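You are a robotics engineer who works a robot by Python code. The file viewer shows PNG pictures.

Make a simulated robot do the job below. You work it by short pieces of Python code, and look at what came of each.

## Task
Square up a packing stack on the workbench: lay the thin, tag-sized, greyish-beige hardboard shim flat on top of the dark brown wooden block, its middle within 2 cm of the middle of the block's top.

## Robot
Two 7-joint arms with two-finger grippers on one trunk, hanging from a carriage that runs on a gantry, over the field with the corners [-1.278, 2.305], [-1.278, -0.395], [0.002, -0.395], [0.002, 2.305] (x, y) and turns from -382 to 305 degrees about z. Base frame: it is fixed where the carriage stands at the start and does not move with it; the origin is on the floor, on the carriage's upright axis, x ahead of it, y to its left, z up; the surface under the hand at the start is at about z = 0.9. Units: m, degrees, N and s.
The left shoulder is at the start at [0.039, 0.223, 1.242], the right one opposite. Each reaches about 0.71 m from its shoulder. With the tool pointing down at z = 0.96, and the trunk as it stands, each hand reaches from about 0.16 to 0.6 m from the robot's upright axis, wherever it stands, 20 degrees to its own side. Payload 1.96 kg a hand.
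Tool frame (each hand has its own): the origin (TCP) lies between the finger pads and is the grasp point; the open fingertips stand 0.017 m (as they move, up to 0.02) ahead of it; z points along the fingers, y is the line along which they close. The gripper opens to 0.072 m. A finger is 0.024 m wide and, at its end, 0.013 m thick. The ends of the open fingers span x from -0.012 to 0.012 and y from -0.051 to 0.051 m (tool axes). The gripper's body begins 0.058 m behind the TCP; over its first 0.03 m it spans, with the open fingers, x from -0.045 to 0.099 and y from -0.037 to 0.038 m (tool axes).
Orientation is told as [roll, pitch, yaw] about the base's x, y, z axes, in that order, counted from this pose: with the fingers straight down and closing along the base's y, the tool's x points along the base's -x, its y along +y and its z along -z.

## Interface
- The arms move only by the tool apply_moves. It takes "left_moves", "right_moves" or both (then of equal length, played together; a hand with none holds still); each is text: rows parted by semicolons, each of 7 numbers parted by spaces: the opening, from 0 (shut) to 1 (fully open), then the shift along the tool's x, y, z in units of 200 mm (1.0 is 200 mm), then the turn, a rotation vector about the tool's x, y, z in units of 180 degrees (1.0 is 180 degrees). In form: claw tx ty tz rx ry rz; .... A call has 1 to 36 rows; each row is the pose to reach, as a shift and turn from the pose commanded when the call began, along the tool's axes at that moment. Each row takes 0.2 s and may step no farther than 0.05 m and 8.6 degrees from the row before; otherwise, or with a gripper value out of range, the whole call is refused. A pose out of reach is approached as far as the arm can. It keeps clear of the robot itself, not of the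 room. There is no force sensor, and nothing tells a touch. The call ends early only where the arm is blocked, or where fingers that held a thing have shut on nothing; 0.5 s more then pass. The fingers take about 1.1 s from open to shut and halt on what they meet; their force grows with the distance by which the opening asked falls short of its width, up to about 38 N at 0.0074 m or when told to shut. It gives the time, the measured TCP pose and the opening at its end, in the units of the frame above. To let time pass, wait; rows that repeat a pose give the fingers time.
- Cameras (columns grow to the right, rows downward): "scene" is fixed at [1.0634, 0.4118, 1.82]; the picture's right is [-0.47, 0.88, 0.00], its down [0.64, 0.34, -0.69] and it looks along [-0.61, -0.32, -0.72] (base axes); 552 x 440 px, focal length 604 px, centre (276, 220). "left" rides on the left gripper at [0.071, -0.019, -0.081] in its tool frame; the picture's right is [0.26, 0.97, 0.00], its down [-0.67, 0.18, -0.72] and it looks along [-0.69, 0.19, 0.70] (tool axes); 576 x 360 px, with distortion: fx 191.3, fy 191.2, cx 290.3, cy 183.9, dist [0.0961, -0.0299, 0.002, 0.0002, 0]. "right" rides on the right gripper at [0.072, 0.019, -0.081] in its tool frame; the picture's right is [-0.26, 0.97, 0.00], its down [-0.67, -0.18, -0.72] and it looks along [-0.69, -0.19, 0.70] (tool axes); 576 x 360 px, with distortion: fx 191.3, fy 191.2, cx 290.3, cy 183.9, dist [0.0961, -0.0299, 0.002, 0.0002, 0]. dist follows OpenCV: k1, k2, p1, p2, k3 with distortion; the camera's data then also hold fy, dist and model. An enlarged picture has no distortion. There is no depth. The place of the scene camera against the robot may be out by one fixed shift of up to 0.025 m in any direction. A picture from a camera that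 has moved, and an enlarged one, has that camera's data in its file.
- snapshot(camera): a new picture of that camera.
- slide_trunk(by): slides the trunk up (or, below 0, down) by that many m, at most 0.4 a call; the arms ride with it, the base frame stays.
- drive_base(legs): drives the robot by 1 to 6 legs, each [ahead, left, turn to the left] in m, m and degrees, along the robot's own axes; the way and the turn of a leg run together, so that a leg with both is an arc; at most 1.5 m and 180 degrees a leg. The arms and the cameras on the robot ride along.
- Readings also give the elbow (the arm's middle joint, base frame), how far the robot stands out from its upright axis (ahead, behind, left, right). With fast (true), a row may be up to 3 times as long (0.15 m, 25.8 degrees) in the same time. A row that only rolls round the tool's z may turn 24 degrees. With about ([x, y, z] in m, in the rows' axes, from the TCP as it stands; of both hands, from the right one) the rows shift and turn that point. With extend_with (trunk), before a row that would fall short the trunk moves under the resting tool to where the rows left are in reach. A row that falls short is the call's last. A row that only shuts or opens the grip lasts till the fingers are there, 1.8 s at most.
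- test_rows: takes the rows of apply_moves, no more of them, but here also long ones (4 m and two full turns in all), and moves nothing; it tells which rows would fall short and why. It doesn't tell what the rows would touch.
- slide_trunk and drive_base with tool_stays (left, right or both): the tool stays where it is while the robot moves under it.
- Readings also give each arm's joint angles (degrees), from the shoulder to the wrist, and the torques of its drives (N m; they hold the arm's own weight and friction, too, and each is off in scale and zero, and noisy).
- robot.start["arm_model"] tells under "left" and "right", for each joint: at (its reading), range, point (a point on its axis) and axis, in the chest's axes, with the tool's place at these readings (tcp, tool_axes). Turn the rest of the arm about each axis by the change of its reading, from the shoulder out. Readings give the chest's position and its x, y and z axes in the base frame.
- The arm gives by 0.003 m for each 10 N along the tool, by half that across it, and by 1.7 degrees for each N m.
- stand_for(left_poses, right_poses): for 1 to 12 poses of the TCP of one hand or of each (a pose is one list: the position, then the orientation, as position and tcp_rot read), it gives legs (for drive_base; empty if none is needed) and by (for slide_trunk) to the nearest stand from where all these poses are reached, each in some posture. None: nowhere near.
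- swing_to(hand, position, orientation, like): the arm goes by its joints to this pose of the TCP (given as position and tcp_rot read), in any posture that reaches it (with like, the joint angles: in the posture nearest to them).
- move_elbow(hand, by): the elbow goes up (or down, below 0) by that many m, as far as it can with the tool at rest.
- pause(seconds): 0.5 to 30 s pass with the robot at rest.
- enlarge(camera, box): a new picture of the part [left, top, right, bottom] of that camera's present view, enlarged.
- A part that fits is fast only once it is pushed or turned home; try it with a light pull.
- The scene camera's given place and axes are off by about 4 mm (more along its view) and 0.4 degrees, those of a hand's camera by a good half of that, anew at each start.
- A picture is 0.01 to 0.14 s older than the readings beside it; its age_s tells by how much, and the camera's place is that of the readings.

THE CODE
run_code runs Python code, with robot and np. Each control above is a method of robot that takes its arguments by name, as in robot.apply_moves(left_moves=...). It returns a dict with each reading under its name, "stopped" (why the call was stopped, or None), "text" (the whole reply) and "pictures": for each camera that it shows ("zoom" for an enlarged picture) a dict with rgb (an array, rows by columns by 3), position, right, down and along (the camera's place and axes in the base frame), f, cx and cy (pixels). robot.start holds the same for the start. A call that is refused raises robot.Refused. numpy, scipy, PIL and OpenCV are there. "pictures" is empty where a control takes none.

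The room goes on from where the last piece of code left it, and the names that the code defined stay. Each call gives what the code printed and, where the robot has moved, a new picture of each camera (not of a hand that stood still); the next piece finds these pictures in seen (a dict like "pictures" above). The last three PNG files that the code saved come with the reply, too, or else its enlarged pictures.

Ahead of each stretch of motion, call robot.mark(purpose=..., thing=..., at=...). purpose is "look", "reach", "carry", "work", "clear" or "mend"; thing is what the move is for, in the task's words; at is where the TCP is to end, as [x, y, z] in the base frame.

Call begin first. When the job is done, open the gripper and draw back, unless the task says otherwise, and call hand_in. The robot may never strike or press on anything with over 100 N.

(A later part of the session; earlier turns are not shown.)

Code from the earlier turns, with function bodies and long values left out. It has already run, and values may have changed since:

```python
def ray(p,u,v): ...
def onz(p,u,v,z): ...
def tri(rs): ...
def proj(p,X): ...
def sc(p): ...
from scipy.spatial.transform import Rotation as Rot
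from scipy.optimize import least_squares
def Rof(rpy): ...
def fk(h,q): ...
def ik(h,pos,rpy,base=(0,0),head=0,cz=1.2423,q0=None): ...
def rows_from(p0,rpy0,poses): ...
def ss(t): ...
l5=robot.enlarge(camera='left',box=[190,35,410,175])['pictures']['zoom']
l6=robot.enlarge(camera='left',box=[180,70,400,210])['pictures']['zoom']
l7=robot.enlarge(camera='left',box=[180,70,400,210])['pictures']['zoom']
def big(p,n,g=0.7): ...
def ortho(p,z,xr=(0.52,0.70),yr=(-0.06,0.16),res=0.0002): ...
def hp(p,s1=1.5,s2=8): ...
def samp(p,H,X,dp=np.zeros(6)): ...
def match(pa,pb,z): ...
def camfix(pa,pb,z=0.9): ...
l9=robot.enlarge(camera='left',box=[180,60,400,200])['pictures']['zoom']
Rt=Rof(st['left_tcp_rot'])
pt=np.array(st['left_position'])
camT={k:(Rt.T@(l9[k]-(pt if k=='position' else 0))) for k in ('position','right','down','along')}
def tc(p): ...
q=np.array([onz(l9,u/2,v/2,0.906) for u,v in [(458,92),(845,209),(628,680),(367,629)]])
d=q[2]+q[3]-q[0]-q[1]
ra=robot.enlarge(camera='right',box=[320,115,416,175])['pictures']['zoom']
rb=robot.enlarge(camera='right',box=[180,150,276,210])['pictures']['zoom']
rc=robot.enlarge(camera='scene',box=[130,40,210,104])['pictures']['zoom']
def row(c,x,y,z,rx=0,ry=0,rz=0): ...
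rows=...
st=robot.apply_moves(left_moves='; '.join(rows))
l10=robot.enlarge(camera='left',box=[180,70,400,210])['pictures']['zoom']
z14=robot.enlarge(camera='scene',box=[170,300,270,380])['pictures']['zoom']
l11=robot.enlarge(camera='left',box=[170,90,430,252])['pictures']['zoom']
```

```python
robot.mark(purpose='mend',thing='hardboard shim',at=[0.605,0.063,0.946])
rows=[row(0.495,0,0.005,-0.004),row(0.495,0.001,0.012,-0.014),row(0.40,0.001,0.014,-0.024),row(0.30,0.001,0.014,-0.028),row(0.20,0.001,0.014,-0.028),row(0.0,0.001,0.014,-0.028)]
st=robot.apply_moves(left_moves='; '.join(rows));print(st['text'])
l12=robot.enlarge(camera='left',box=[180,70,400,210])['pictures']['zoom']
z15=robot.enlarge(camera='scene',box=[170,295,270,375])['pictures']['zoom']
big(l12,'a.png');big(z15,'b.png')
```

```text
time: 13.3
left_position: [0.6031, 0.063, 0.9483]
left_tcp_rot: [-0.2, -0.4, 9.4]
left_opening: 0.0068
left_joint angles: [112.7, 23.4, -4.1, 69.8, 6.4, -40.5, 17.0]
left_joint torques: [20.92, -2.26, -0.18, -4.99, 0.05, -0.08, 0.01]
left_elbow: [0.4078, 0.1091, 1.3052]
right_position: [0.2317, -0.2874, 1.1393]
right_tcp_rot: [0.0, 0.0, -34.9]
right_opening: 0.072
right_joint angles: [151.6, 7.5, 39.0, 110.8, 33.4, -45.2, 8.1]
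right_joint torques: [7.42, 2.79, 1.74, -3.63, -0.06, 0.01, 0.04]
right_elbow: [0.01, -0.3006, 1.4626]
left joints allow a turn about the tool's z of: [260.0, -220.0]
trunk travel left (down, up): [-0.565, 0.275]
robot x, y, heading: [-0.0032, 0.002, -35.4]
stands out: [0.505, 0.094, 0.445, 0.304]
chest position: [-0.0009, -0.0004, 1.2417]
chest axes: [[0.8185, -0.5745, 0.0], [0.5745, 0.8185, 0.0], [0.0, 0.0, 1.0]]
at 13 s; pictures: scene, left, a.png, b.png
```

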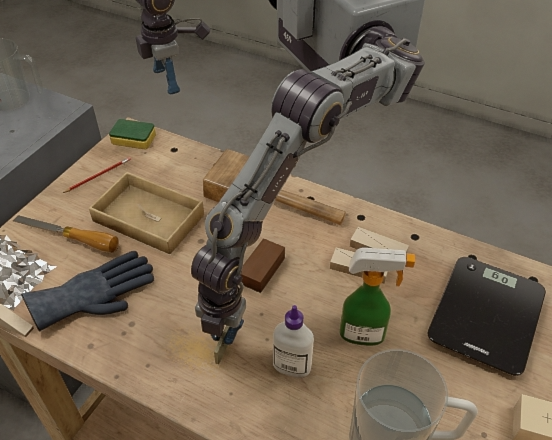

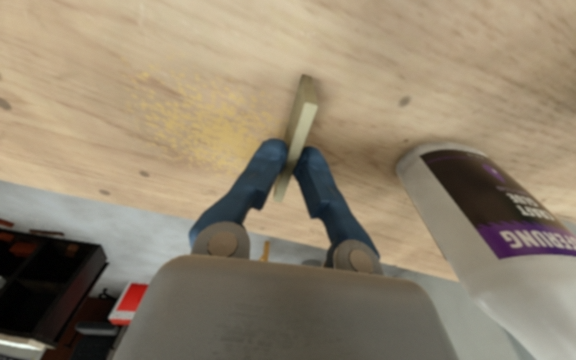

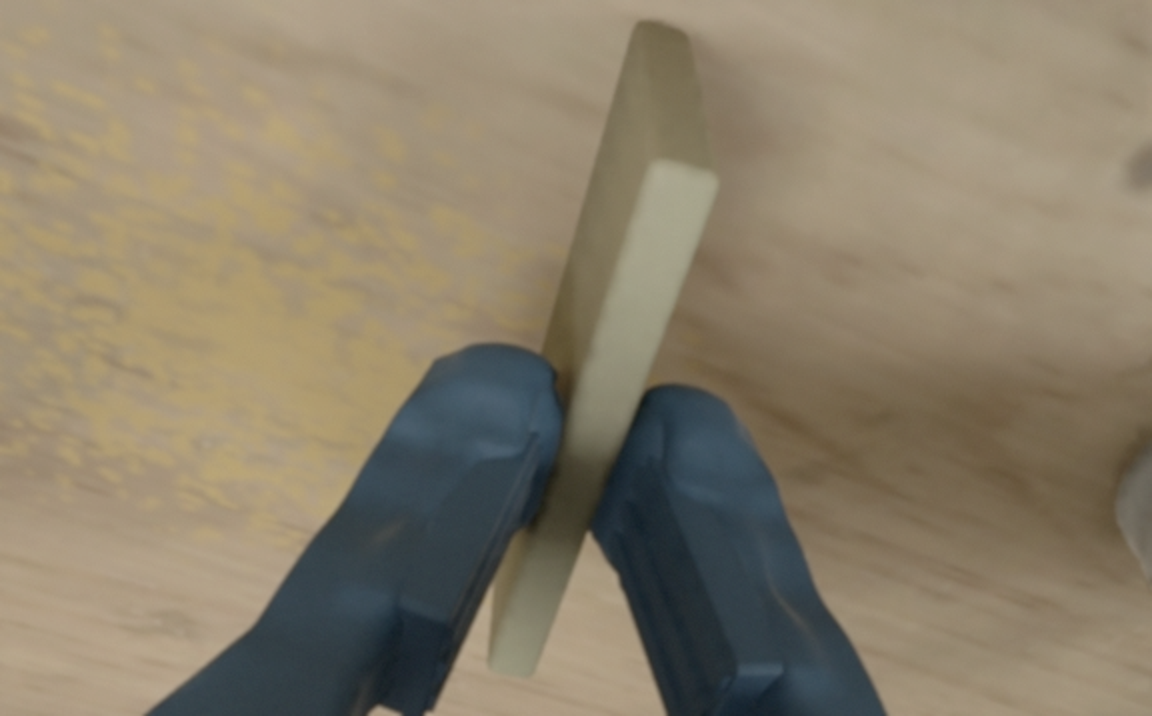

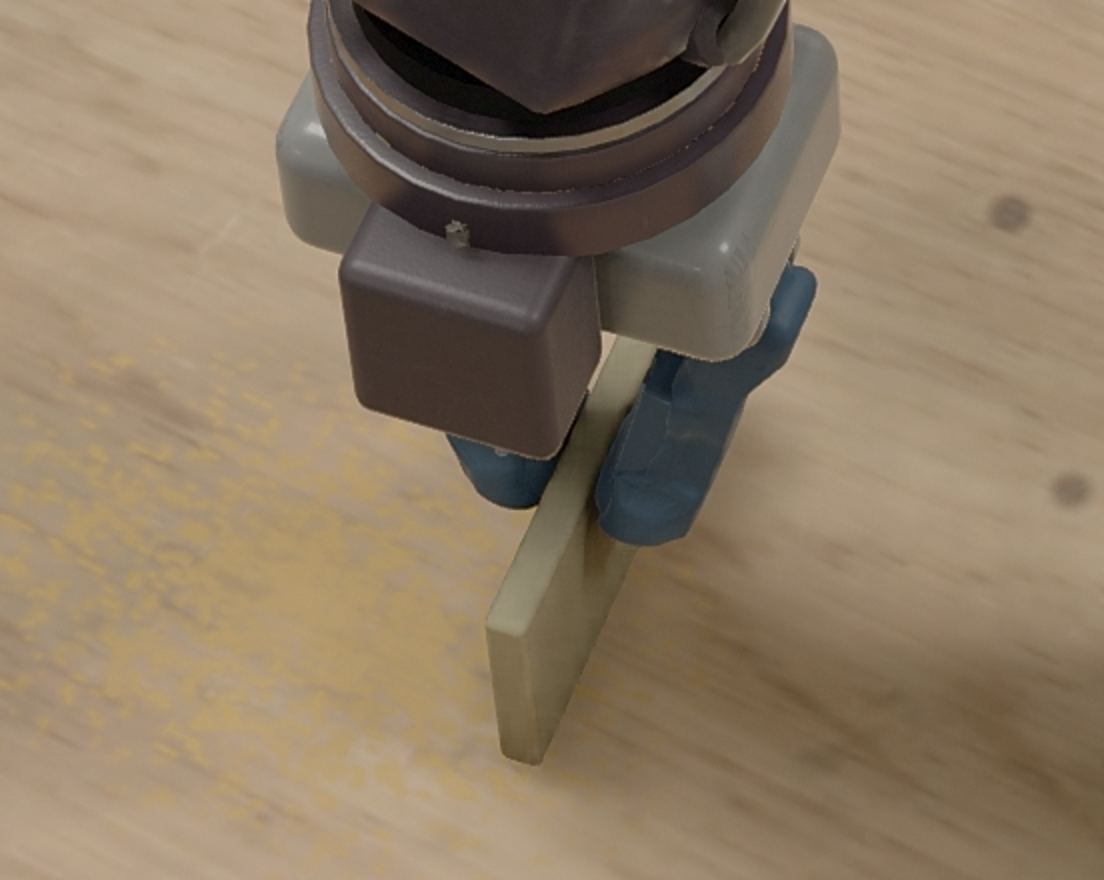

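```python
Ls,Ts,Ws=0.0742,0.006,0.0395
def fitshim(obs,x0):
    def f(x):
        R=Rot.from_rotvec(x[3:]).as_matrix()
        return np.concatenate([proj(p,x[:3]+R@(np.array(s)*[Ls/2,Ts/2,Ws/2]))-np.array(uv)/2 for p,s,uv in obs])
    s=least_squares(f,x0,x_scale=[.001]*3+[.02]*3);print('fit',s.x[:3],np.degrees(s.x[3:]),np.abs(s.fun).max());return s.x
c=tc(l12)
xs=fitshim([(c,(1,-1,-1),(650,157)),(c,(1,1,-1),(720,175)),(c,(-1,-1,-1),(487,670)),(c,(-1,1,-1),(533,677)),(c,(1,-1,1),(634,19)),(c,(1,1,1),(688,31))],[0,0,0.027,0,0,0])
print('finger -',onz(c,561/2,420/2,0.016))
roll=40;rp=np.array([roll,0,-0.6]);Rp=Rof(rp)
edge_t=np.array([xs[0],-0.003,xs[2]+Ws/2])
edge_w=np.array([0.4245,0.0375+0.0205,0.933])
place=edge_w-Rp@edge_t;print('place',place)
p0=np.array(st['left_position']);r0=np.array(st['left_tcp_rot'])
p3=place+[0,0,0.018];c1=p0+[-0.01,0,0.085];c2_=p3+[0.03,0,0.05]
N=13;P=[]
for i in range(1,N+1):
    s=ss(i/N);w=ss(np.clip((i/N-0.15)/0.8,0,1))
    P.append((0,(1-s)**3*p0+3*s*(1-s)**2*c1+3*s*s*(1-s)*c2_+s**3*p3,r0+(rp-r0)*w))
for _,p,r in P: print(p,r,p+Rof(r)@edge_t)
rows=rows_from(p0,r0,P);print(robot.test_rows(left_moves=rows)['text'])
print(robot.test_rows(left_moves=rows_from(p0,r0,P+[(0,place,rp),(1,place+[0,-0.03,0.01],rp),(1,place+[0,-0.05,0.12],[10,0,0])]))['text'])
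```

```text
fit [-0.0002  0.0006  0.028 ] [-0.3554 -0.064  -0.2327] 1.7497414266979376
finger - [ 0.0015 -0.0021  0.016 ]
place [0.424  0.0296 0.9715]
[0.6025 0.063  0.9525] [-0.2 -0.4  9.4] [0.6035 0.0599 0.9048]
[0.5997 0.0626 0.9636] [-0.1972 -0.4     9.3993] [0.6007 0.0596 0.9158]
[0.5926 0.0613 0.9785] [ 0.9466 -0.3886  9.1148] [0.5934 0.0592 0.9307]
[0.5793 0.0587 0.9941] [ 3.8701 -0.3595  8.3875] [0.5798 0.059  0.9462]
[0.5596 0.0545 1.0075] [ 8.1445 -0.317   7.3243] [0.5596 0.0583 0.9598]
[0.5346 0.0492 1.0168] [13.3409 -0.2653  6.0316] [0.5342 0.0573 0.9696]
[0.5072 0.0434 1.0209] [19.0305 -0.2087  4.6163] [0.5066 0.0562 0.9748]
[0.4808 0.0381 1.0199] [24.7845 -0.1514  3.185 ] [0.4801 0.0554 0.9752]
[0.4583 0.0339 1.0145] [30.1739 -0.0978  1.8443] [0.4578 0.0553 0.9717]
[0.4415 0.0312 1.0067] [34.7699 -0.052   0.701 ] [0.4415 0.056  0.9657]
[0.431  0.03   0.9984] [38.1437 -0.0185 -0.1382] [0.4313 0.0571 0.959 ]
[0.4256 0.0296 0.992 ] [39.8665 -0.0013 -0.5668] [0.4261 0.0579 0.9534]
[0.424  0.0296 0.9895] [40.   0.  -0.6] [0.4245 0.058  0.951 ]
every row is in reach
every row is in reach
at 13 s; pictures: scene
```

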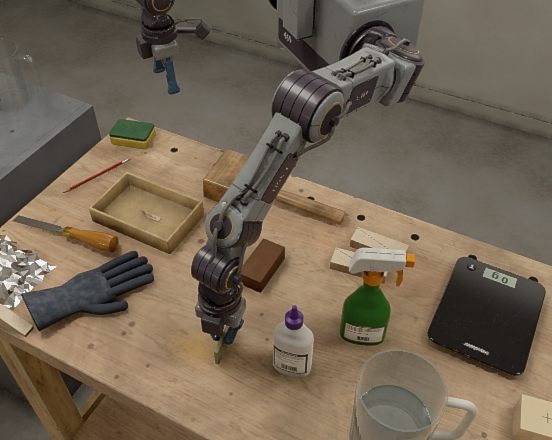

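```python
robot.mark(purpose='carry',thing='hardboard shim',at=place.tolist())
st=robot.apply_moves(left_moves=rows);print(st['text'])
l13=robot.enlarge(camera='left',box=[150,20,430,210])['pictures']['zoom']
z16=robot.enlarge(camera='scene',box=[215,220,315,300])['pictures']['zoom']
big(l13,'a.png');big(z16,'b.png')
```

```text
time: 16.4
left_position: [0.4243, 0.0276, 0.9893]
left_tcp_rot: [40.1, 0.6, -0.5]
left_opening: 0.0068
left_joint angles: [122.2, -13.8, 5.4, 100.3, 34.4, -47.6, 27.9]
left_joint torques: [17.78, -0.01, -2.2, -2.78, 0.89, -0.45, -0.04]
left_elbow: [0.309, -0.0255, 1.3529]
right_position: [0.2317, -0.2874, 1.1392]
right_tcp_rot: [0.0, 0.0, -34.9]
right_opening: 0.072
right_joint angles: [151.5, 7.4, 39.0, 110.9, 33.4, -45.0, 8.2]
right_joint torques: [7.47, 3.24, 1.71, -3.53, -0.02, -0.03, 0.0]
right_elbow: [0.0098, -0.2999, 1.4626]
left joints allow a turn about the tool's z of: [210.0, -160.0]
trunk travel left (down, up): [-0.565, 0.275]
robot x, y, heading: [-0.0031, 0.002, -35.4]
stands out: [0.441, 0.094, 0.294, 0.304]
chest position: [-0.0018, -0.0007, 1.2437]
chest axes: [[0.8185, -0.5745, 0.0], [0.5745, 0.8185, 0.0], [0.0, 0.0, 1.0]]
at 16 s; pictures: scene, left, a.png, b.png
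```

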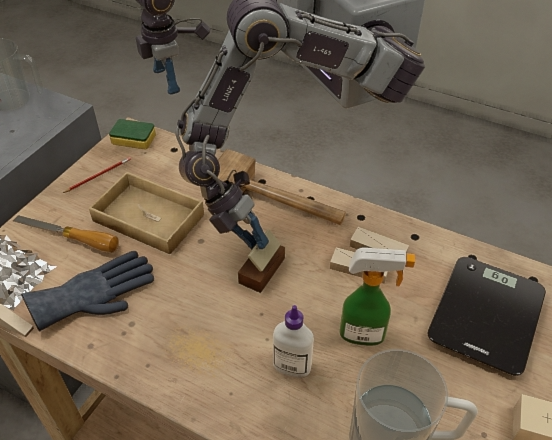

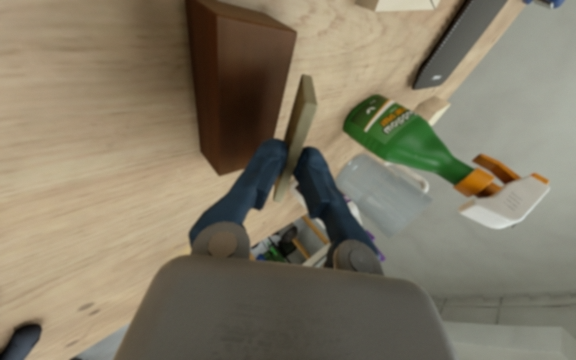

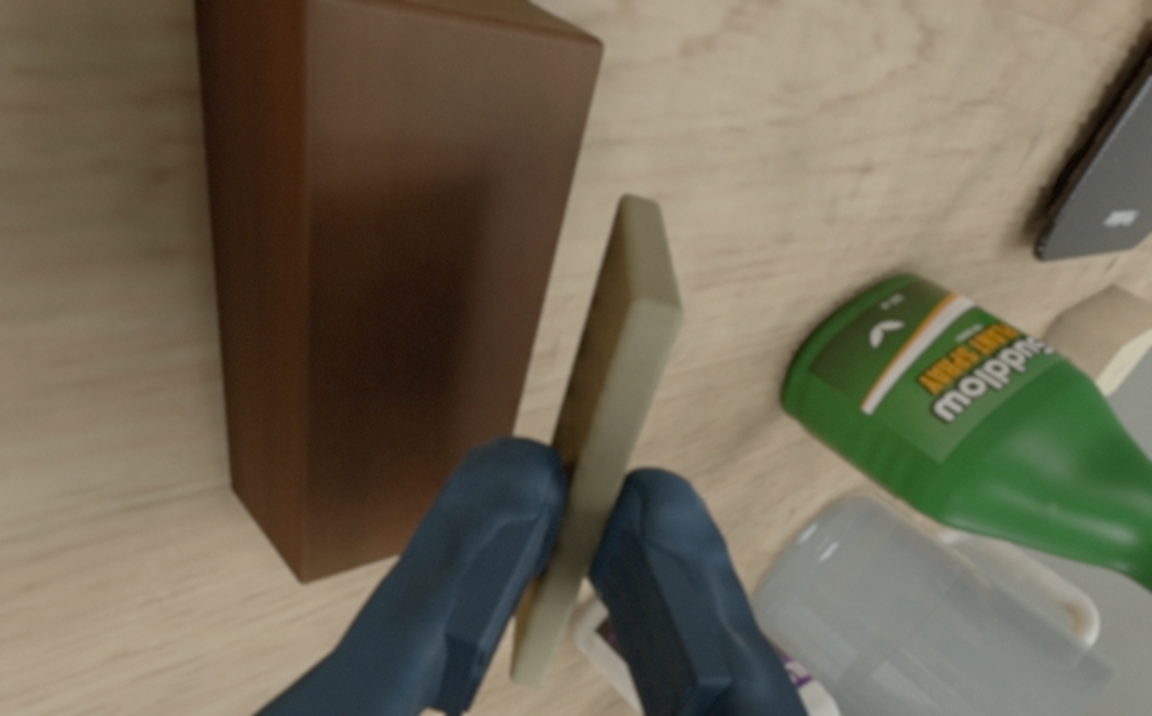

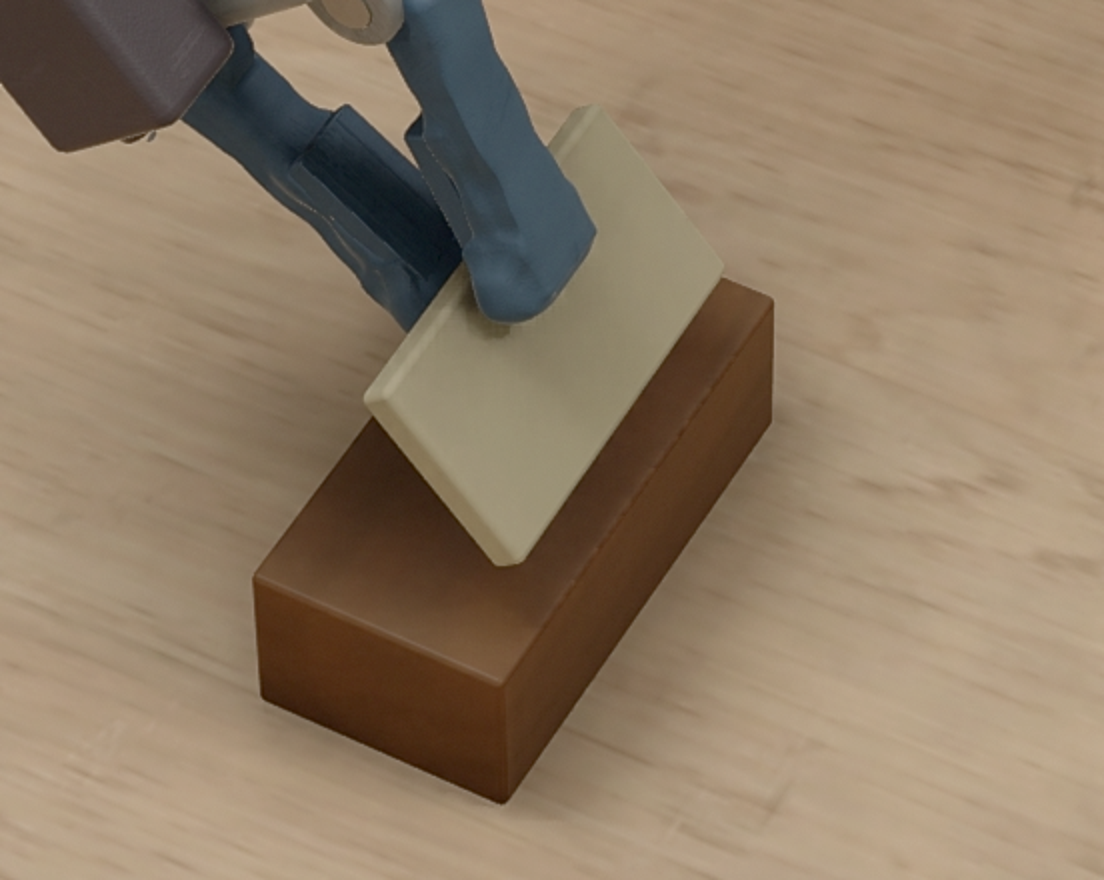

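```python
h=lambda u,v:ray(l13,u/2,v/2); s_=lambda u,v:ray(sc(z16),u/2,v/2)
print('B',tri([h(603,43),s_(774,298)]));print('D',tri([h(303,583),s_(252,577)]));print('Db',tri([h(231,488),s_(262,699)]))
print('shim near bot +',tri([h(659,202),s_(726,266)]));print('shim near top +',tri([h(683,310),s_(598,106)]))
print('shim far top +',tri([h(541,687),s_(385,400)]));print('shim far top -',tri([h(510,681),s_(362,398)]))
Rt=Rof(st['left_tcp_rot']);pt=np.array(st['left_position'])
for sg in ((1,1,1),(1,1,-1),(-1,1,-1),(-1,-1,-1),(1,-1,1),(-1,-1,1)):
    print(sg,pt+Rt@(xs[:3]+np.array(sg)*[Ls/2,Ts/2,Ws/2]))
print('C',onz(sc(z16),503/2,684/2,0.9335))
```

```text
B (array([0.3747, 0.063 , 0.9329]), [0.0013, 0.0013])
D (array([0.4743, 0.013 , 0.9332]), [0.0002, 0.0002])
Db (array([0.474 , 0.0127, 0.8989]), [0.0, 0.0])
shim near bot + (array([0.3897, 0.0611, 0.9553]), [0.0014, 0.0014])
shim near top + (array([0.3905, 0.0367, 0.9847]), [0.0015, 0.0015])
shim far top + (array([0.4665, 0.0364, 0.9846]), [0.0002, 0.0002])
shim far top - (array([0.4654, 0.0312, 0.981 ]), [0.0001, 0.0001])
(1, 1, 1) [0.3874 0.0614 0.9554]
(1, 1, -1) [0.3874 0.036  0.9857]
(-1, 1, -1) [0.4616 0.0354 0.9849]
(-1, -1, -1) [0.4616 0.0308 0.981 ]
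(1, -1, 1) [0.3873 0.0569 0.9516]
(-1, -1, 1) [0.4615 0.0562 0.9508]
C [0.4748 0.0619 0.9335]
at 16 s; pictures: none, as the robot has not moved
```

```python
p0=np.array(st['left_position']);r0=np.array(st['left_tcp_rot'])
e0=p0+Rof(r0)@edge_t;de=np.array([-0.0015,0.0013,-0.0180]);rp=np.array([37,0.1,-0.6])
N=4;P=[]
for i in range(1,N+1):
    s=ss(i/N);w=min(1,1.4*s);r=r0+(rp-r0)*w
    P.append((0,e0+de*[w,w,s]-Rof(r)@edge_t,r))
robot.mark(purpose='carry',thing='hardboard shim',at=P[-1][1].tolist())
st=robot.apply_moves(left_moves=rows_from(p0,r0,P));print(P[-1],st['text'])
l14=robot.enlarge(camera='left',box=[150,20,430,210])['pictures']['zoom']
z17=robot.enlarge(camera='scene',box=[215,220,315,300])['pictures']['zoom']
big(l14,'a.png');big(z17,'b.png')
```

```text
(0, array([0.4224, 0.031 , 0.9728]), array([37. ,  0.1, -0.6])) time: 17.5
left_position: [0.4237, 0.0323, 0.9744]
left_tcp_rot: [37.2, -0.2, -0.3]
left_opening: 0.0068
left_joint angles: [121.4, -11.3, 6.1, 102.2, 33.0, -42.4, 29.9]
left_joint torques: [16.18, 0.01, -2.33, -2.65, 0.65, 0.12, 0.05]
left_elbow: [0.3173, -0.017, 1.3546]
right_position: [0.2317, -0.2874, 1.1394]
right_tcp_rot: [0.0, 0.0, -34.9]
right_opening: 0.072
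right_joint angles: [151.5, 7.5, 39.0, 110.9, 33.4, -45.0, 8.2]
right_joint torques: [7.12, 2.62, 1.64, -3.5, -0.05, 0.06, 0.03]
right_elbow: [0.0108, -0.3028, 1.4629]
left joints allow a turn about the tool's z of: [210.0, -160.0]
trunk travel left (down, up): [-0.565, 0.275]
robot x, y, heading: [-0.0032, 0.002, -35.4]
stands out: [0.432, 0.094, 0.296, 0.304]
chest position: [-0.0018, -0.0007, 1.2438]
chest axes: [[0.8185, -0.5745, 0.0], [0.5745, 0.8185, 0.0], [0.0, 0.0, 1.0]]
at 17 s; pictures: scene, left, a.png, b.png
```

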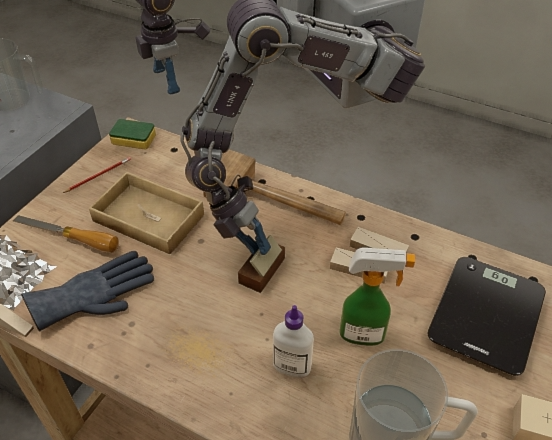

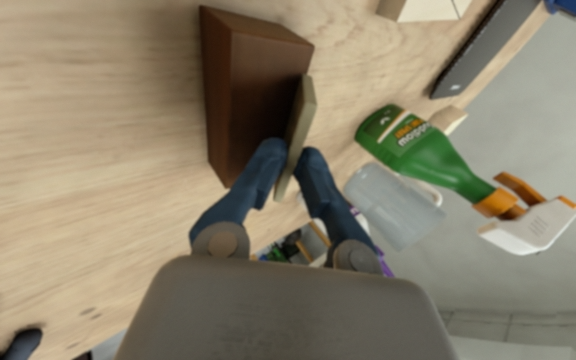

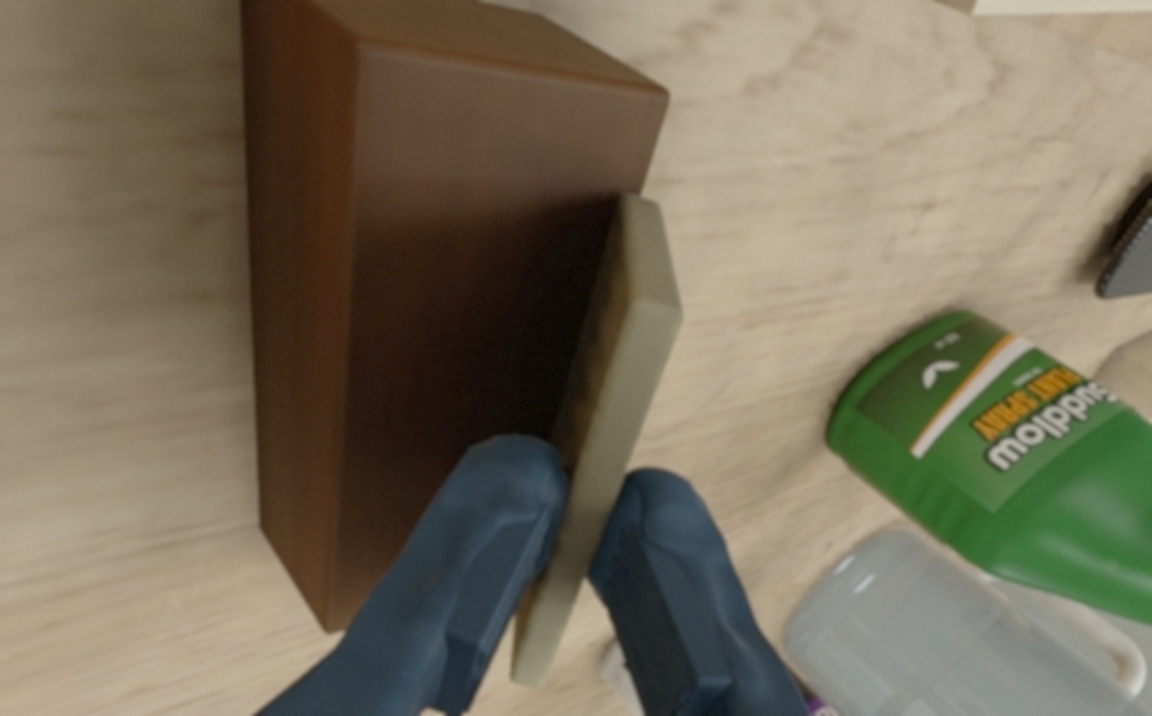

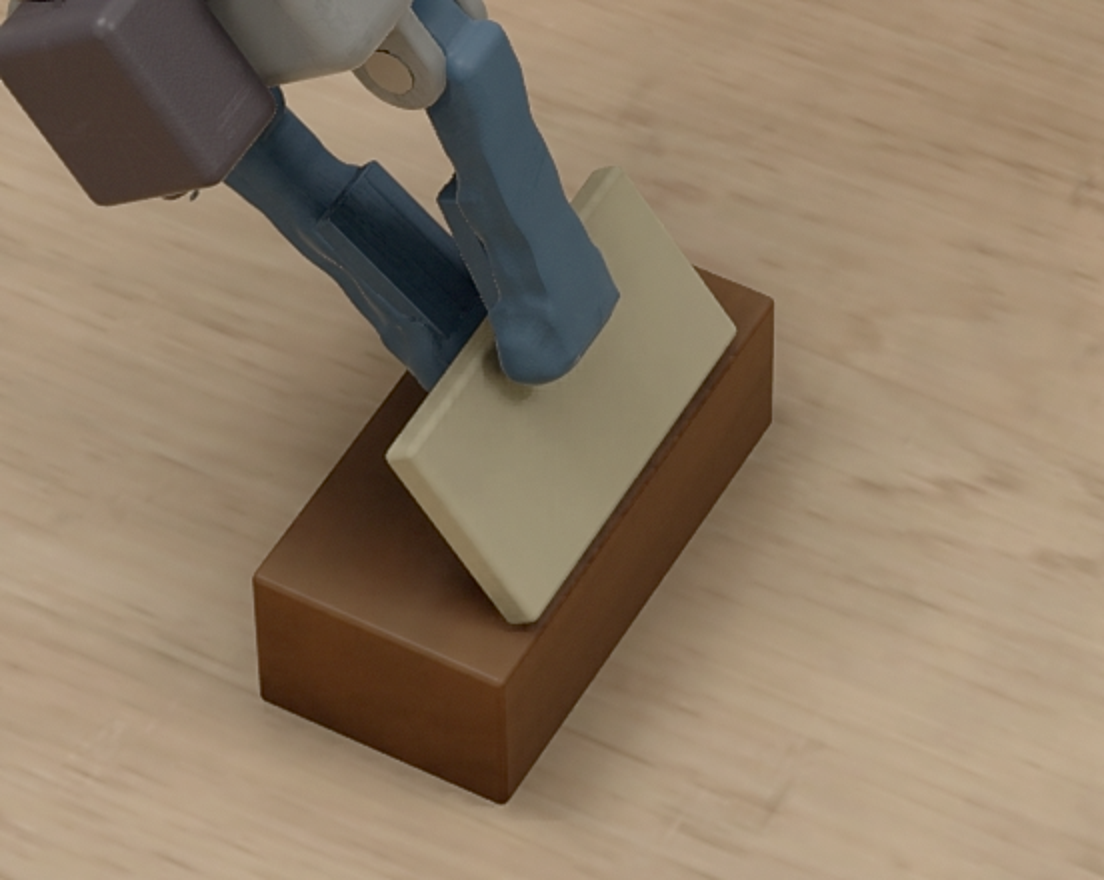

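```python
h=lambda u,v:ray(l14,u/2,v/2); s_=lambda u,v:ray(sc(z17),u/2,v/2)
print('B',tri([h(669,95),s_(774,298)]));print('D',tri([h(327,634),s_(252,577)]))
print('near bot +',tri([h(659,202),s_(738,331)]),'far top -',tri([h(510,681),s_(385,455)]))
for z in (0.933,0.934,0.935,0.936):
    print(z,onz(l14,623/2,193/2,z),onz(sc(z17),508/2,625/2,z))
print('block hand',[onz(l14,u/2,v/2,0.933) for u,v in ((359,40),(669,95),(641,190),(327,634))])
print('block scene',[onz(sc(z17),u/2,v/2,0.933) for u,v in ((774,298),(503,684),(252,577))])
print(np.array(st['left_position'])+Rof(st['left_tcp_rot'])@edge_t)
```

```text
B (array([0.3751, 0.0633, 0.9335]), [0.0014, 0.0014])
D (array([0.4744, 0.0135, 0.9335]), [0.0006, 0.0006])
near bot + (array([0.3885, 0.0632, 0.938 ]), [0.0016, 0.0016]) far top - (array([0.4634, 0.0346, 0.9662]), [0.0007, 0.0007])
0.933 [0.3883 0.0614 0.933 ] [0.463  0.0564 0.933 ]
0.934 [0.3879 0.0604 0.934 ] [0.4637 0.0568 0.934 ]
0.935 [0.3875 0.0594 0.935 ] [0.4644 0.0572 0.935 ]
0.936 [0.3871 0.0585 0.936 ] [0.4651 0.0576 0.936 ]
block hand [array([0.3734, 0.0152, 0.933 ]), array([0.3743, 0.0651, 0.933 ]), array([0.3877, 0.0652, 0.933 ]), array([0.4747, 0.0143, 0.933 ])]
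block scene [array([0.3763, 0.0626, 0.933 ]), array([0.4745, 0.0617, 0.933 ]), array([0.4743, 0.0127, 0.933 ])]
[0.4242 0.0588 0.9345]
at 17 s; pictures: none, as the robot has not moved
```

```python
p0=np.array(st['left_position']);r0=np.array(st['left_tcp_rot'])
P=[(c,p0+[0,-0.0002*i,-0.001],r0) for i,c in enumerate([0.16,0.27,0.39,0.51,0.63,0.75,0.87,1.0])]
robot.mark(purpose='carry',thing='hardboard shim',at=P[-1][1].tolist())
st=robot.apply_moves(left_moves=rows_from(p0,r0,P));print(st['text'])
l15=robot.enlarge(camera='left',box=[130,10,410,200])['pictures']['zoom']
z18=robot.enlarge(camera='scene',box=[215,220,315,300])['pictures']['zoom']
big(l15,'a.png');big(z18,'b.png')
```

```text
time: 21.0
left_position: [0.4233, 0.029, 0.9736]
left_tcp_rot: [36.4, -0.1, -0.4]
left_opening: 0.0715
left_joint angles: [121.4, -11.0, 6.3, 102.0, 32.7, -42.2, 30.0]
left_joint torques: [14.56, 0.78, -2.02, -1.04, 0.53, 0.11, 0.03]
left_elbow: [0.3173, -0.017, 1.3546]
right_position: [0.232, -0.2871, 1.1378]
right_tcp_rot: [0.0, -0.1, -34.9]
right_opening: 0.072
right_joint angles: [151.5, 7.4, 39.0, 110.9, 33.4, -45.0, 8.2]
right_joint torques: [7.73, 2.8, 1.42, -3.62, -0.04, 0.01, 0.01]
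right_elbow: [0.009, -0.3016, 1.4611]
left joints allow a turn about the tool's z of: [210.0, -160.0]
trunk travel left (down, up): [-0.565, 0.275]
robot x, y, heading: [-0.0032, 0.0019, -35.4]
stands out: [0.433, 0.094, 0.316, 0.304]
chest position: [-0.0016, -0.001, 1.2438]
chest axes: [[0.8185, -0.5746, 0.0003], [0.5746, 0.8185, -0.0001], [-0.0002, 0.0003, 1.0]]
at 21 s; pictures: scene, left, a.png, b.png
```

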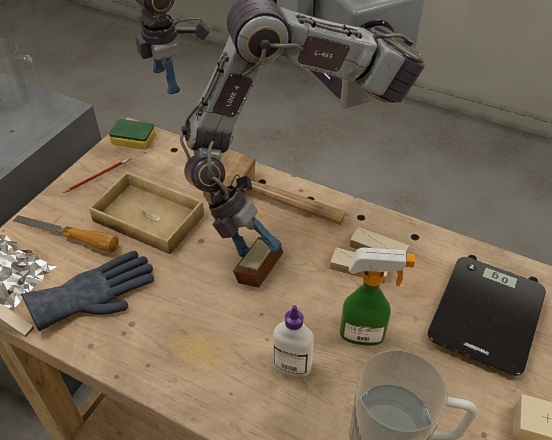

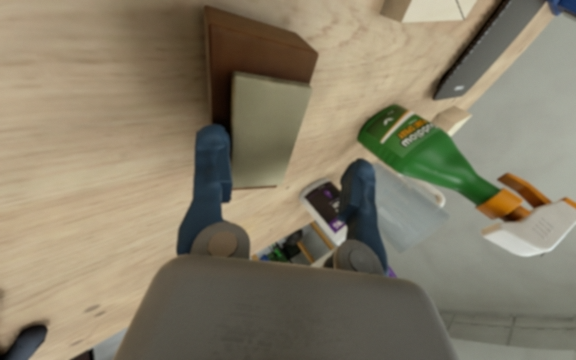

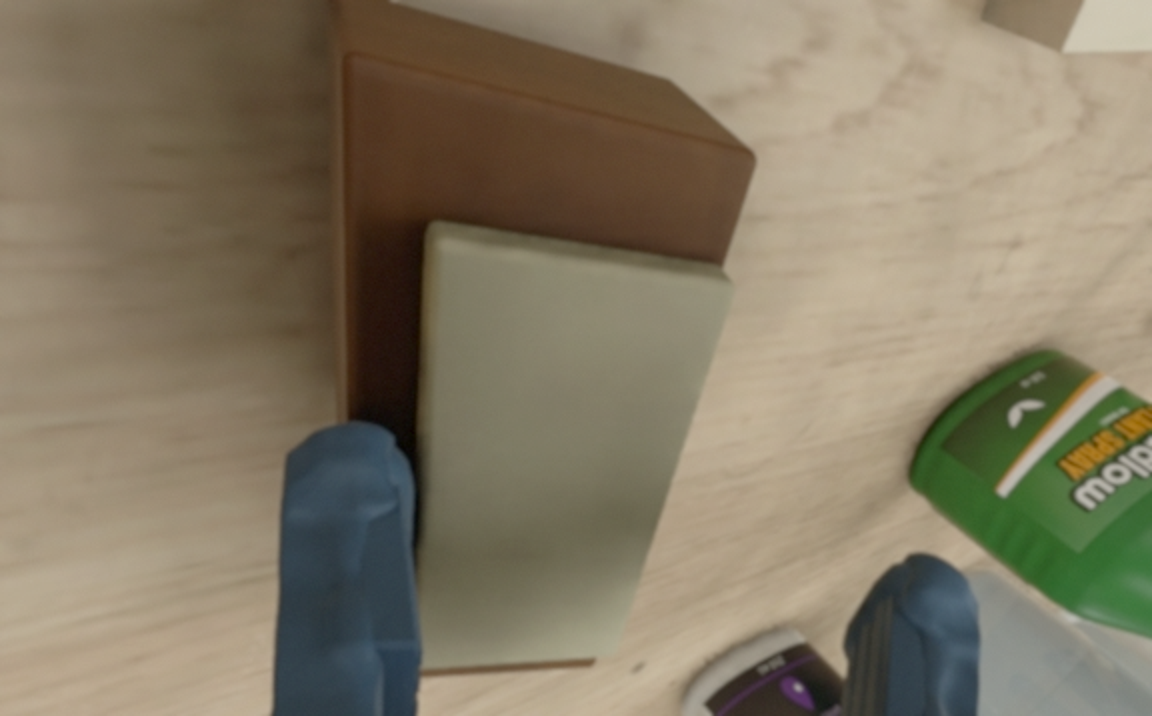

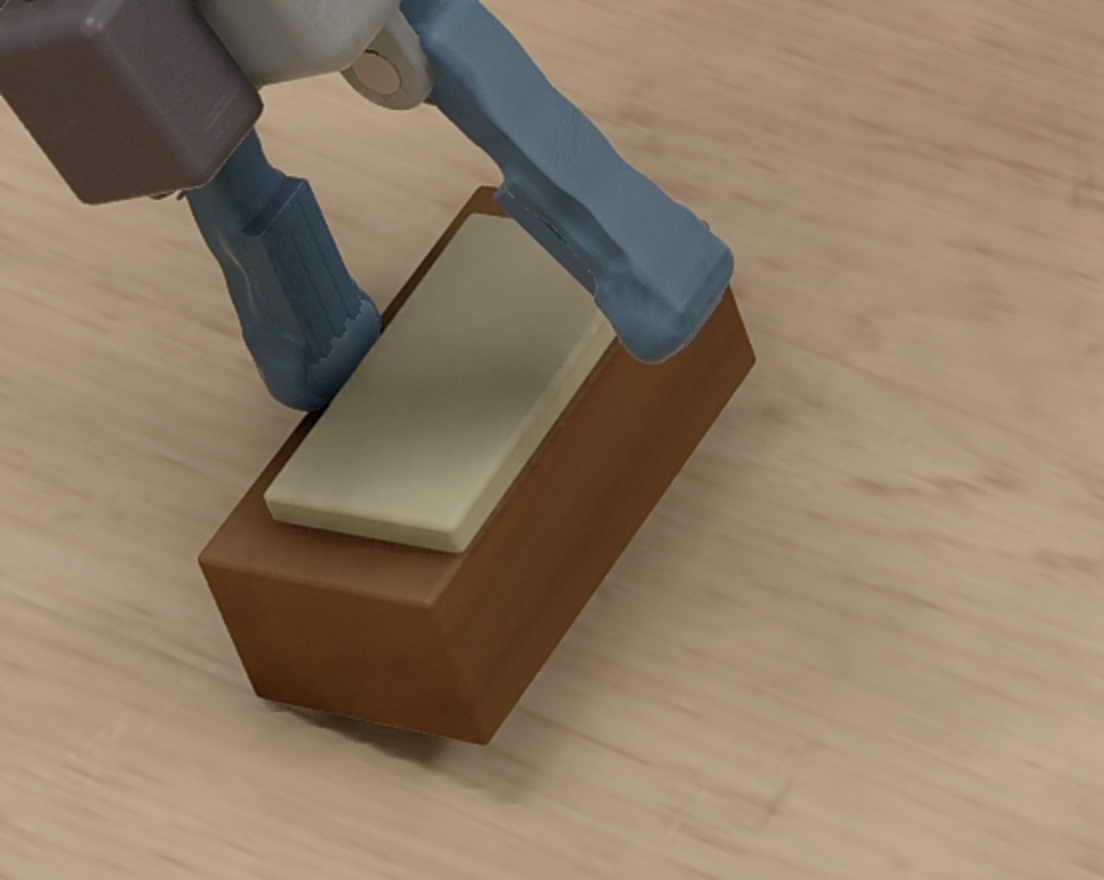

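```python
h=lambda u,v:ray(l15,u/2,v/2); s_=lambda u,v:ray(sc(z18),u/2,v/2)
def onx(r,x): o,d=r;return o+d*(x-o[0])/d[0]
print('A',tri([h(346,52),s_(478,185)]));print('C',tri([h(595,662),s_(430,607)]));print('Bb',tri([h(668,77),s_(757,361)]))
print('shim n-',tri([h(432,235),s_(470,212)]),'f+',tri([h(619,657),s_(452,532)]))
for nm,uv in (('D',(198,558)),('C',(430,607)),('Cb',(486,745)),('Db',(257,696))): print(nm,onx(s_(*uv),0.4743))
for nm,uv in (('top-',(264,495)),('bot-',(274,521)),('top+',(452,532)),('bot+',(461,555))): print(nm,onx(s_(*uv),0.4635))
for nm,uv in (('A',(346,52)),('B',(757,153)),('Bb',(668,77))): print(nm,onx(h(*uv),0.3745))
for nm,uv in (('top-',(432,235)),('bot-',(428,220)),('top+',(735,283)),('bot+',(722,263))): print(nm,onx(h(*uv),0.389))
Rt=Rof(st['left_tcp_rot']);pt=np.array(st['left_position'])
for q in ((0,-0.0365,0.013),(0,-0.039,0.0165),(0,-0.044,0.017),(0,-0.051,0.013)): print(q,pt+Rt@q)
z19=robot.enlarge(camera='scene',box=[222,228,292,284])['pictures']['zoom'];big(z19,'b.png',0.5)
l16=robot.enlarge(camera='left',box=[170,100,290,195])['pictures']['zoom'];big(l16,'a.png',0.5)
```

```text
A (array([0.3746, 0.0027, 0.9309]), [0.0011, 0.0011])
C (array([0.4751, 0.0496, 0.9474]), [0.001, 0.001])
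Bb (array([0.375 , 0.0599, 0.9142]), [0.0013, 0.0013])
shim n- (array([0.3886, 0.0089, 0.9405]), [0.0009, 0.0009]) f+ (array([0.4647, 0.0481, 0.9551]), [0.0009, 0.0009])
D [0.4743 0.0019 0.932 ]
C [0.4743 0.0479 0.9454]
Cb [0.4743 0.0579 0.9137]
Db [0.4743 0.0119 0.8997]
top- [0.4635 0.0092 0.9415]
bot- [0.4635 0.0109 0.9354]
top+ [0.4635 0.0463 0.9527]
bot+ [0.4635 0.0479 0.9475]
A [0.3745 0.0045 0.9286]
B [0.3745 0.0525 0.9458]
Bb [0.3745 0.0629 0.912 ]
top- [0.389  0.0107 0.9384]
bot- [0.389  0.0122 0.934 ]
top+ [0.389  0.0502 0.9515]
bot+ [0.389  0.053  0.9452]
(0, -0.0365, 0.013) [0.4232 0.0073 0.9415]
(0, -0.039, 0.0165) [0.4232 0.0074 0.9372]
(0, -0.044, 0.017) [0.4232 0.0037 0.9338]
(0, -0.051, 0.013) [ 0.4231 -0.0043  0.9329]
at 21 s; pictures: b.png, a.png
```

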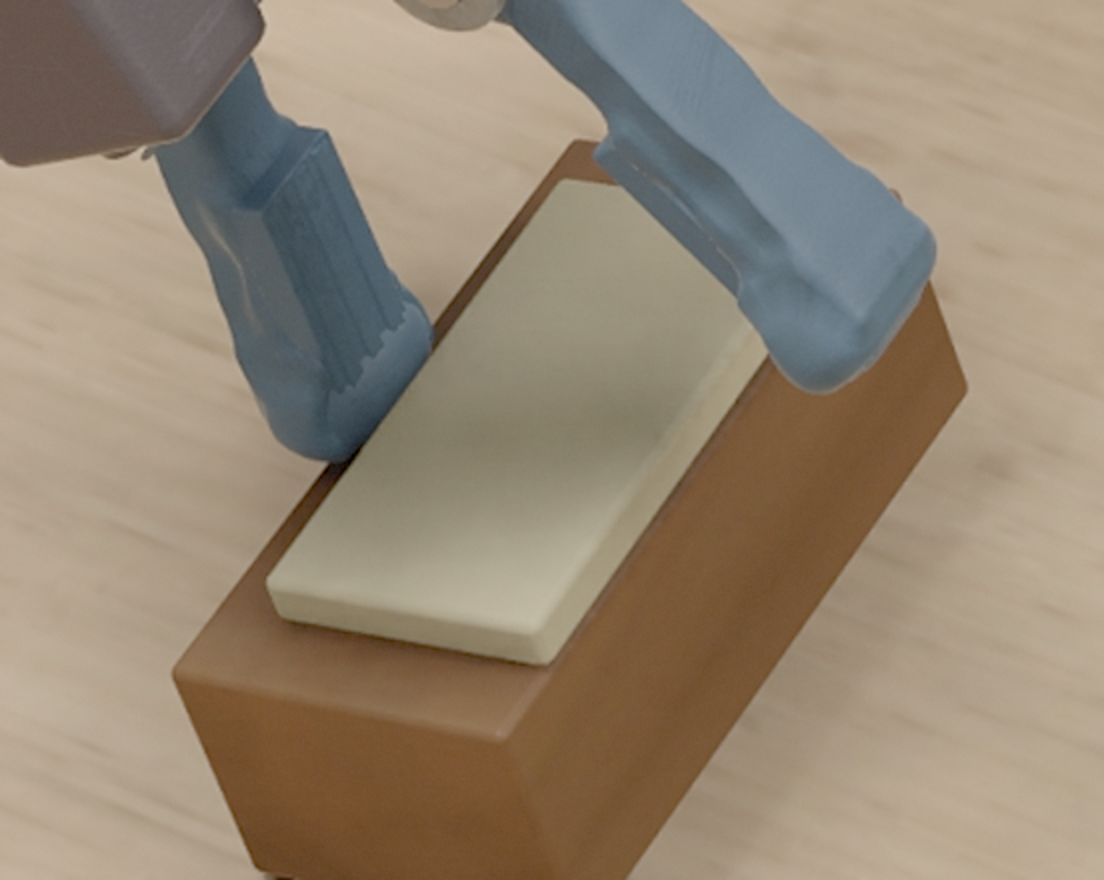

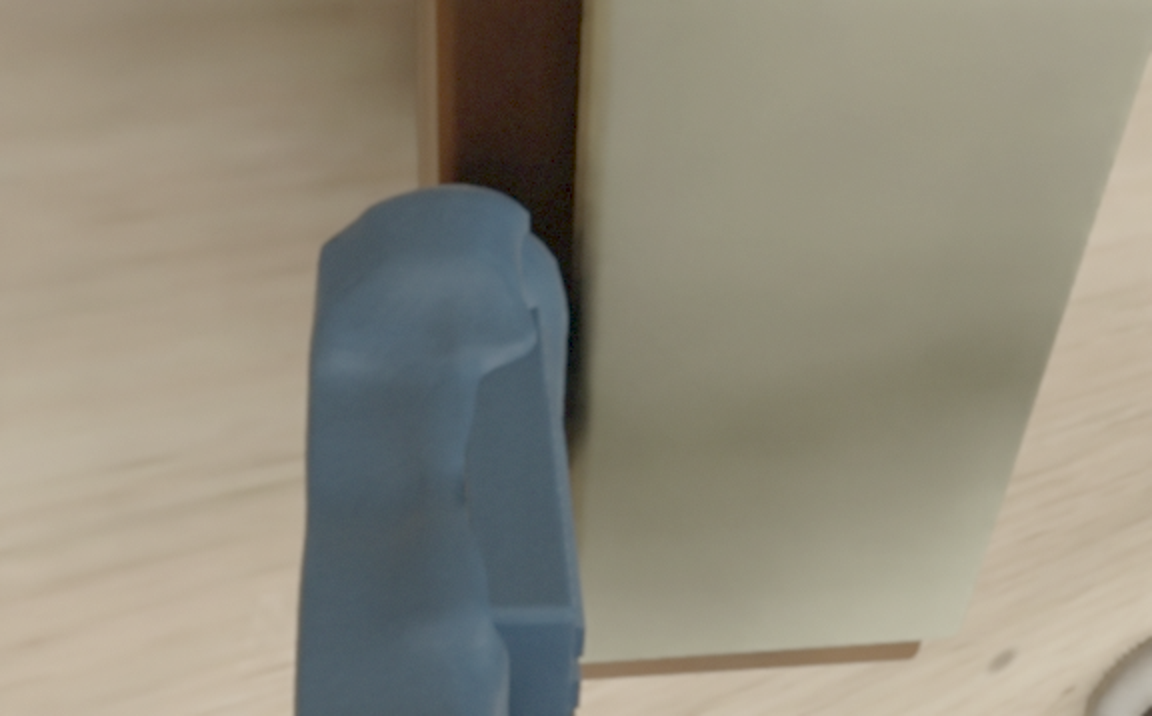

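```python
p0=np.array(st['left_position']);r0=np.array(st['left_tcp_rot'])
a0=np.radians(17);N=6;P=[]
for i in range(1,N+1):
    s=ss(i/N);a=a0*(1-s)
    P.append((1.0,p0+[0,0.034*(np.sin(a0)-np.sin(a)),0.034*(np.cos(a)-np.cos(a0))+0.0006*s*s],r0))
robot.mark(purpose='mend',thing='dark brown wooden block',at=P[-1][1].tolist())
st=robot.apply_moves(left_moves=rows_from(p0,r0,P));print(st['text'])
l17=robot.enlarge(camera='left',box=[130,10,410,200])['pictures']['zoom']
z20=robot.enlarge(camera='scene',box=[215,220,315,300])['pictures']['zoom']
big(l17,'a.png');big(z20,'b.png')
```

```text
time: 22.5
left_position: [0.4249, 0.0405, 0.975]
left_tcp_rot: [36.7, -0.2, -0.4]
left_opening: 0.0709
left_joint angles: [122.1, -10.3, 5.8, 103.9, 32.6, -40.9, 29.7]
left_joint torques: [15.25, 0.66, -0.94, -1.48, 0.12, 0.09, 0.02]
left_elbow: [0.3186, -0.0119, 1.3572]
right_position: [0.232, -0.2849, 1.1393]
right_tcp_rot: [0.0, -0.1, -34.9]
right_opening: 0.072
right_joint angles: [151.5, 7.4, 39.0, 110.9, 33.4, -45.0, 8.2]
right_joint torques: [7.43, 2.61, 1.75, -3.6, -0.02, -0.01, 0.03]
right_elbow: [0.0113, -0.301, 1.462]
left joints allow a turn about the tool's z of: [210.0, -160.0]
trunk travel left (down, up): [-0.565, 0.275]
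robot x, y, heading: [-0.0031, 0.002, -35.4]
stands out: [0.428, 0.094, 0.325, 0.303]
chest position: [-0.0014, -0.0006, 1.2437]
chest axes: [[0.8185, -0.5745, 0.0002], [0.5745, 0.8185, 0.0003], [-0.0003, -0.0001, 1.0]]
at 23 s; pictures: scene, left, a.png, b.png
```

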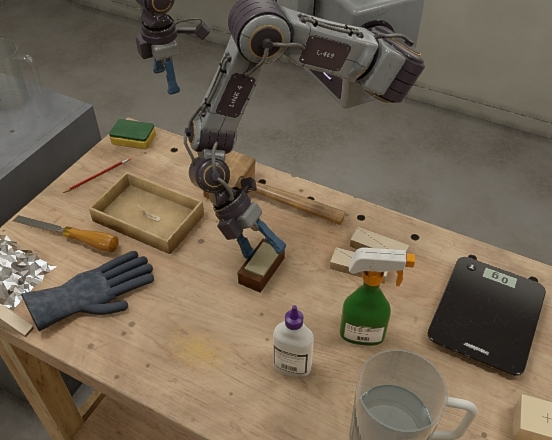

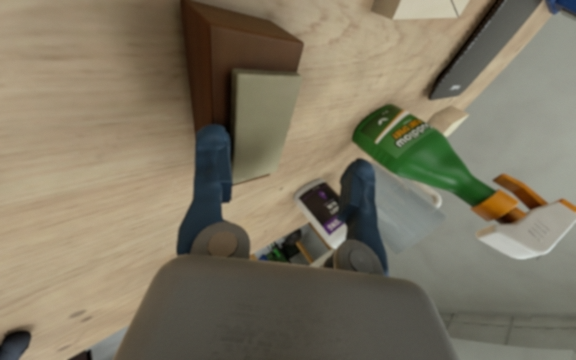

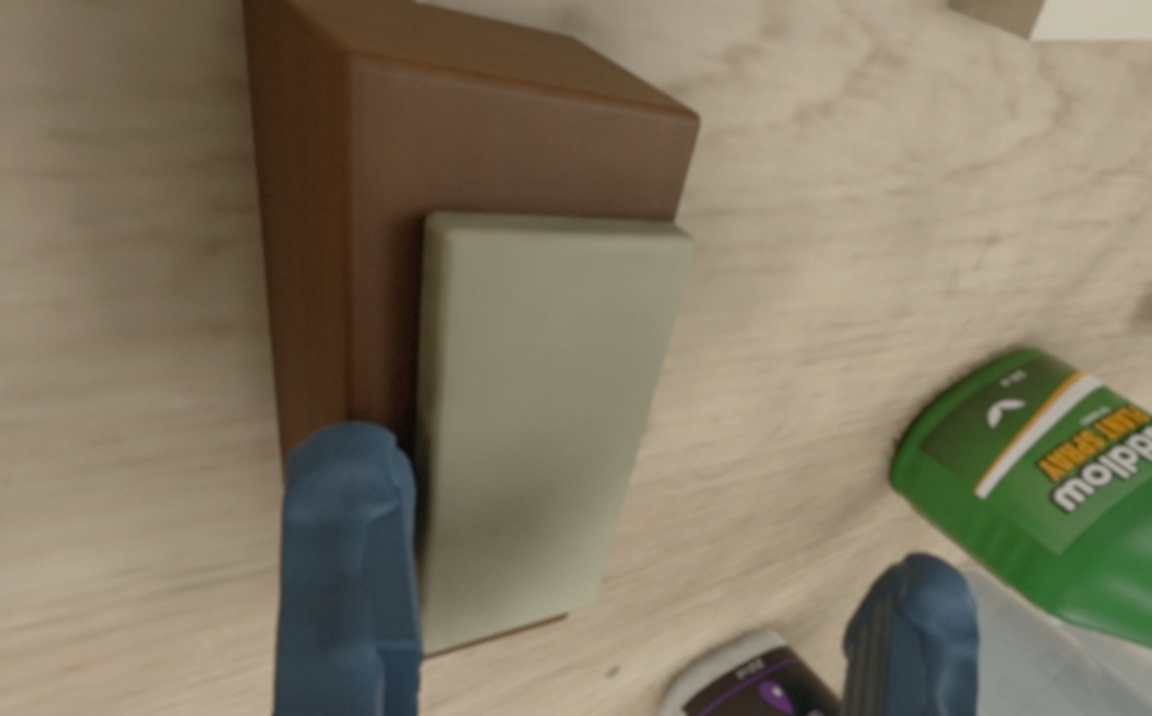

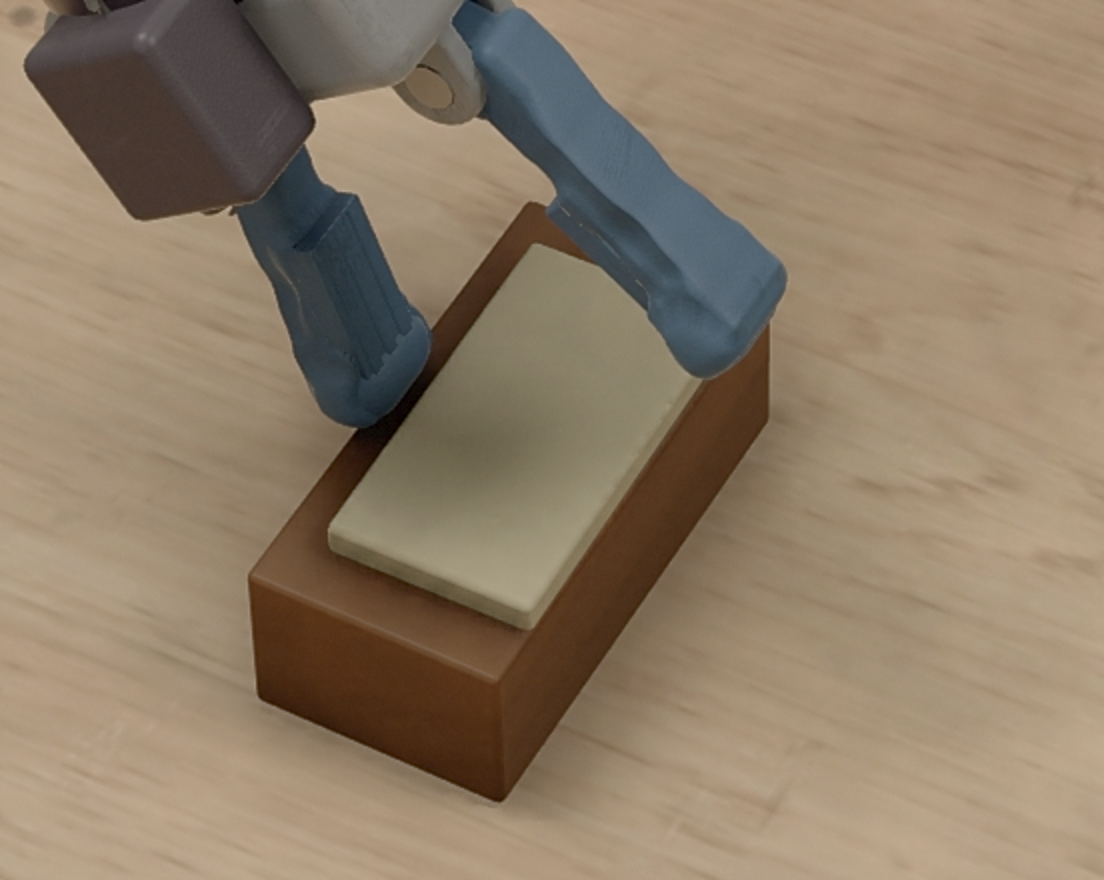

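```python
p0=np.array(st['left_position']);r0=np.array(st['left_tcp_rot'])
p1=p0+[-0.02,-0.01,0.13];rp=np.array([10,0,0]);N=8;P=[]
for i in range(1,N+1):
    s=ss(i/N);w=ss(np.clip((i/N-0.2)/0.8,0,1))
    P.append((1.0,p0+(p1-p0)*[w,w,s],r0+(rp-r0)*w))
rows=rows_from(p0,r0,P);t=robot.test_rows(left_moves=rows)['text'];print(t)
if 'every row' in t:
    robot.mark(purpose='clear',thing='hardboard shim',at=p1.tolist())
    st=robot.apply_moves(left_moves=rows);print(st['text'])
    z21=robot.enlarge(camera='scene',box=[215,220,315,300])['pictures']['zoom'];big(z21,'b.png')
```

```text
every row is in reach
time: 24.6
left_position: [0.4012, 0.0299, 1.1024]
left_tcp_rot: [10.1, -0.1, -0.3]
left_opening: 0.0719
left_joint angles: [160.4, 8.3, 8.6, 125.8, 24.3, -39.9, 25.8]
left_joint torques: [13.12, -0.98, 0.9, -4.7, 0.29, -0.18, 0.02]
left_elbow: [0.2707, 0.1218, 1.4768]
right_position: [0.2316, -0.2851, 1.1393]
right_tcp_rot: [0.0, 0.0, -34.9]
right_opening: 0.072
right_joint angles: [151.5, 7.5, 39.0, 110.9, 33.4, -45.0, 8.2]
right_joint torques: [7.72, 2.29, 1.68, -3.64, 0.0, 0.0, 0.02]
right_elbow: [0.0119, -0.303, 1.4609]
left joints allow a turn about the tool's z of: [200.0, -150.0]
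trunk travel left (down, up): [-0.565, 0.275]
robot x, y, heading: [-0.0032, 0.002, -35.4]
stands out: [0.4, 0.094, 0.309, 0.304]
chest position: [-0.0018, -0.0007, 1.2437]
chest axes: [[0.8185, -0.5745, 0.0], [0.5745, 0.8185, 0.0], [0.0, 0.0, 1.0]]
at 25 s; pictures: scene, left, b.png
```

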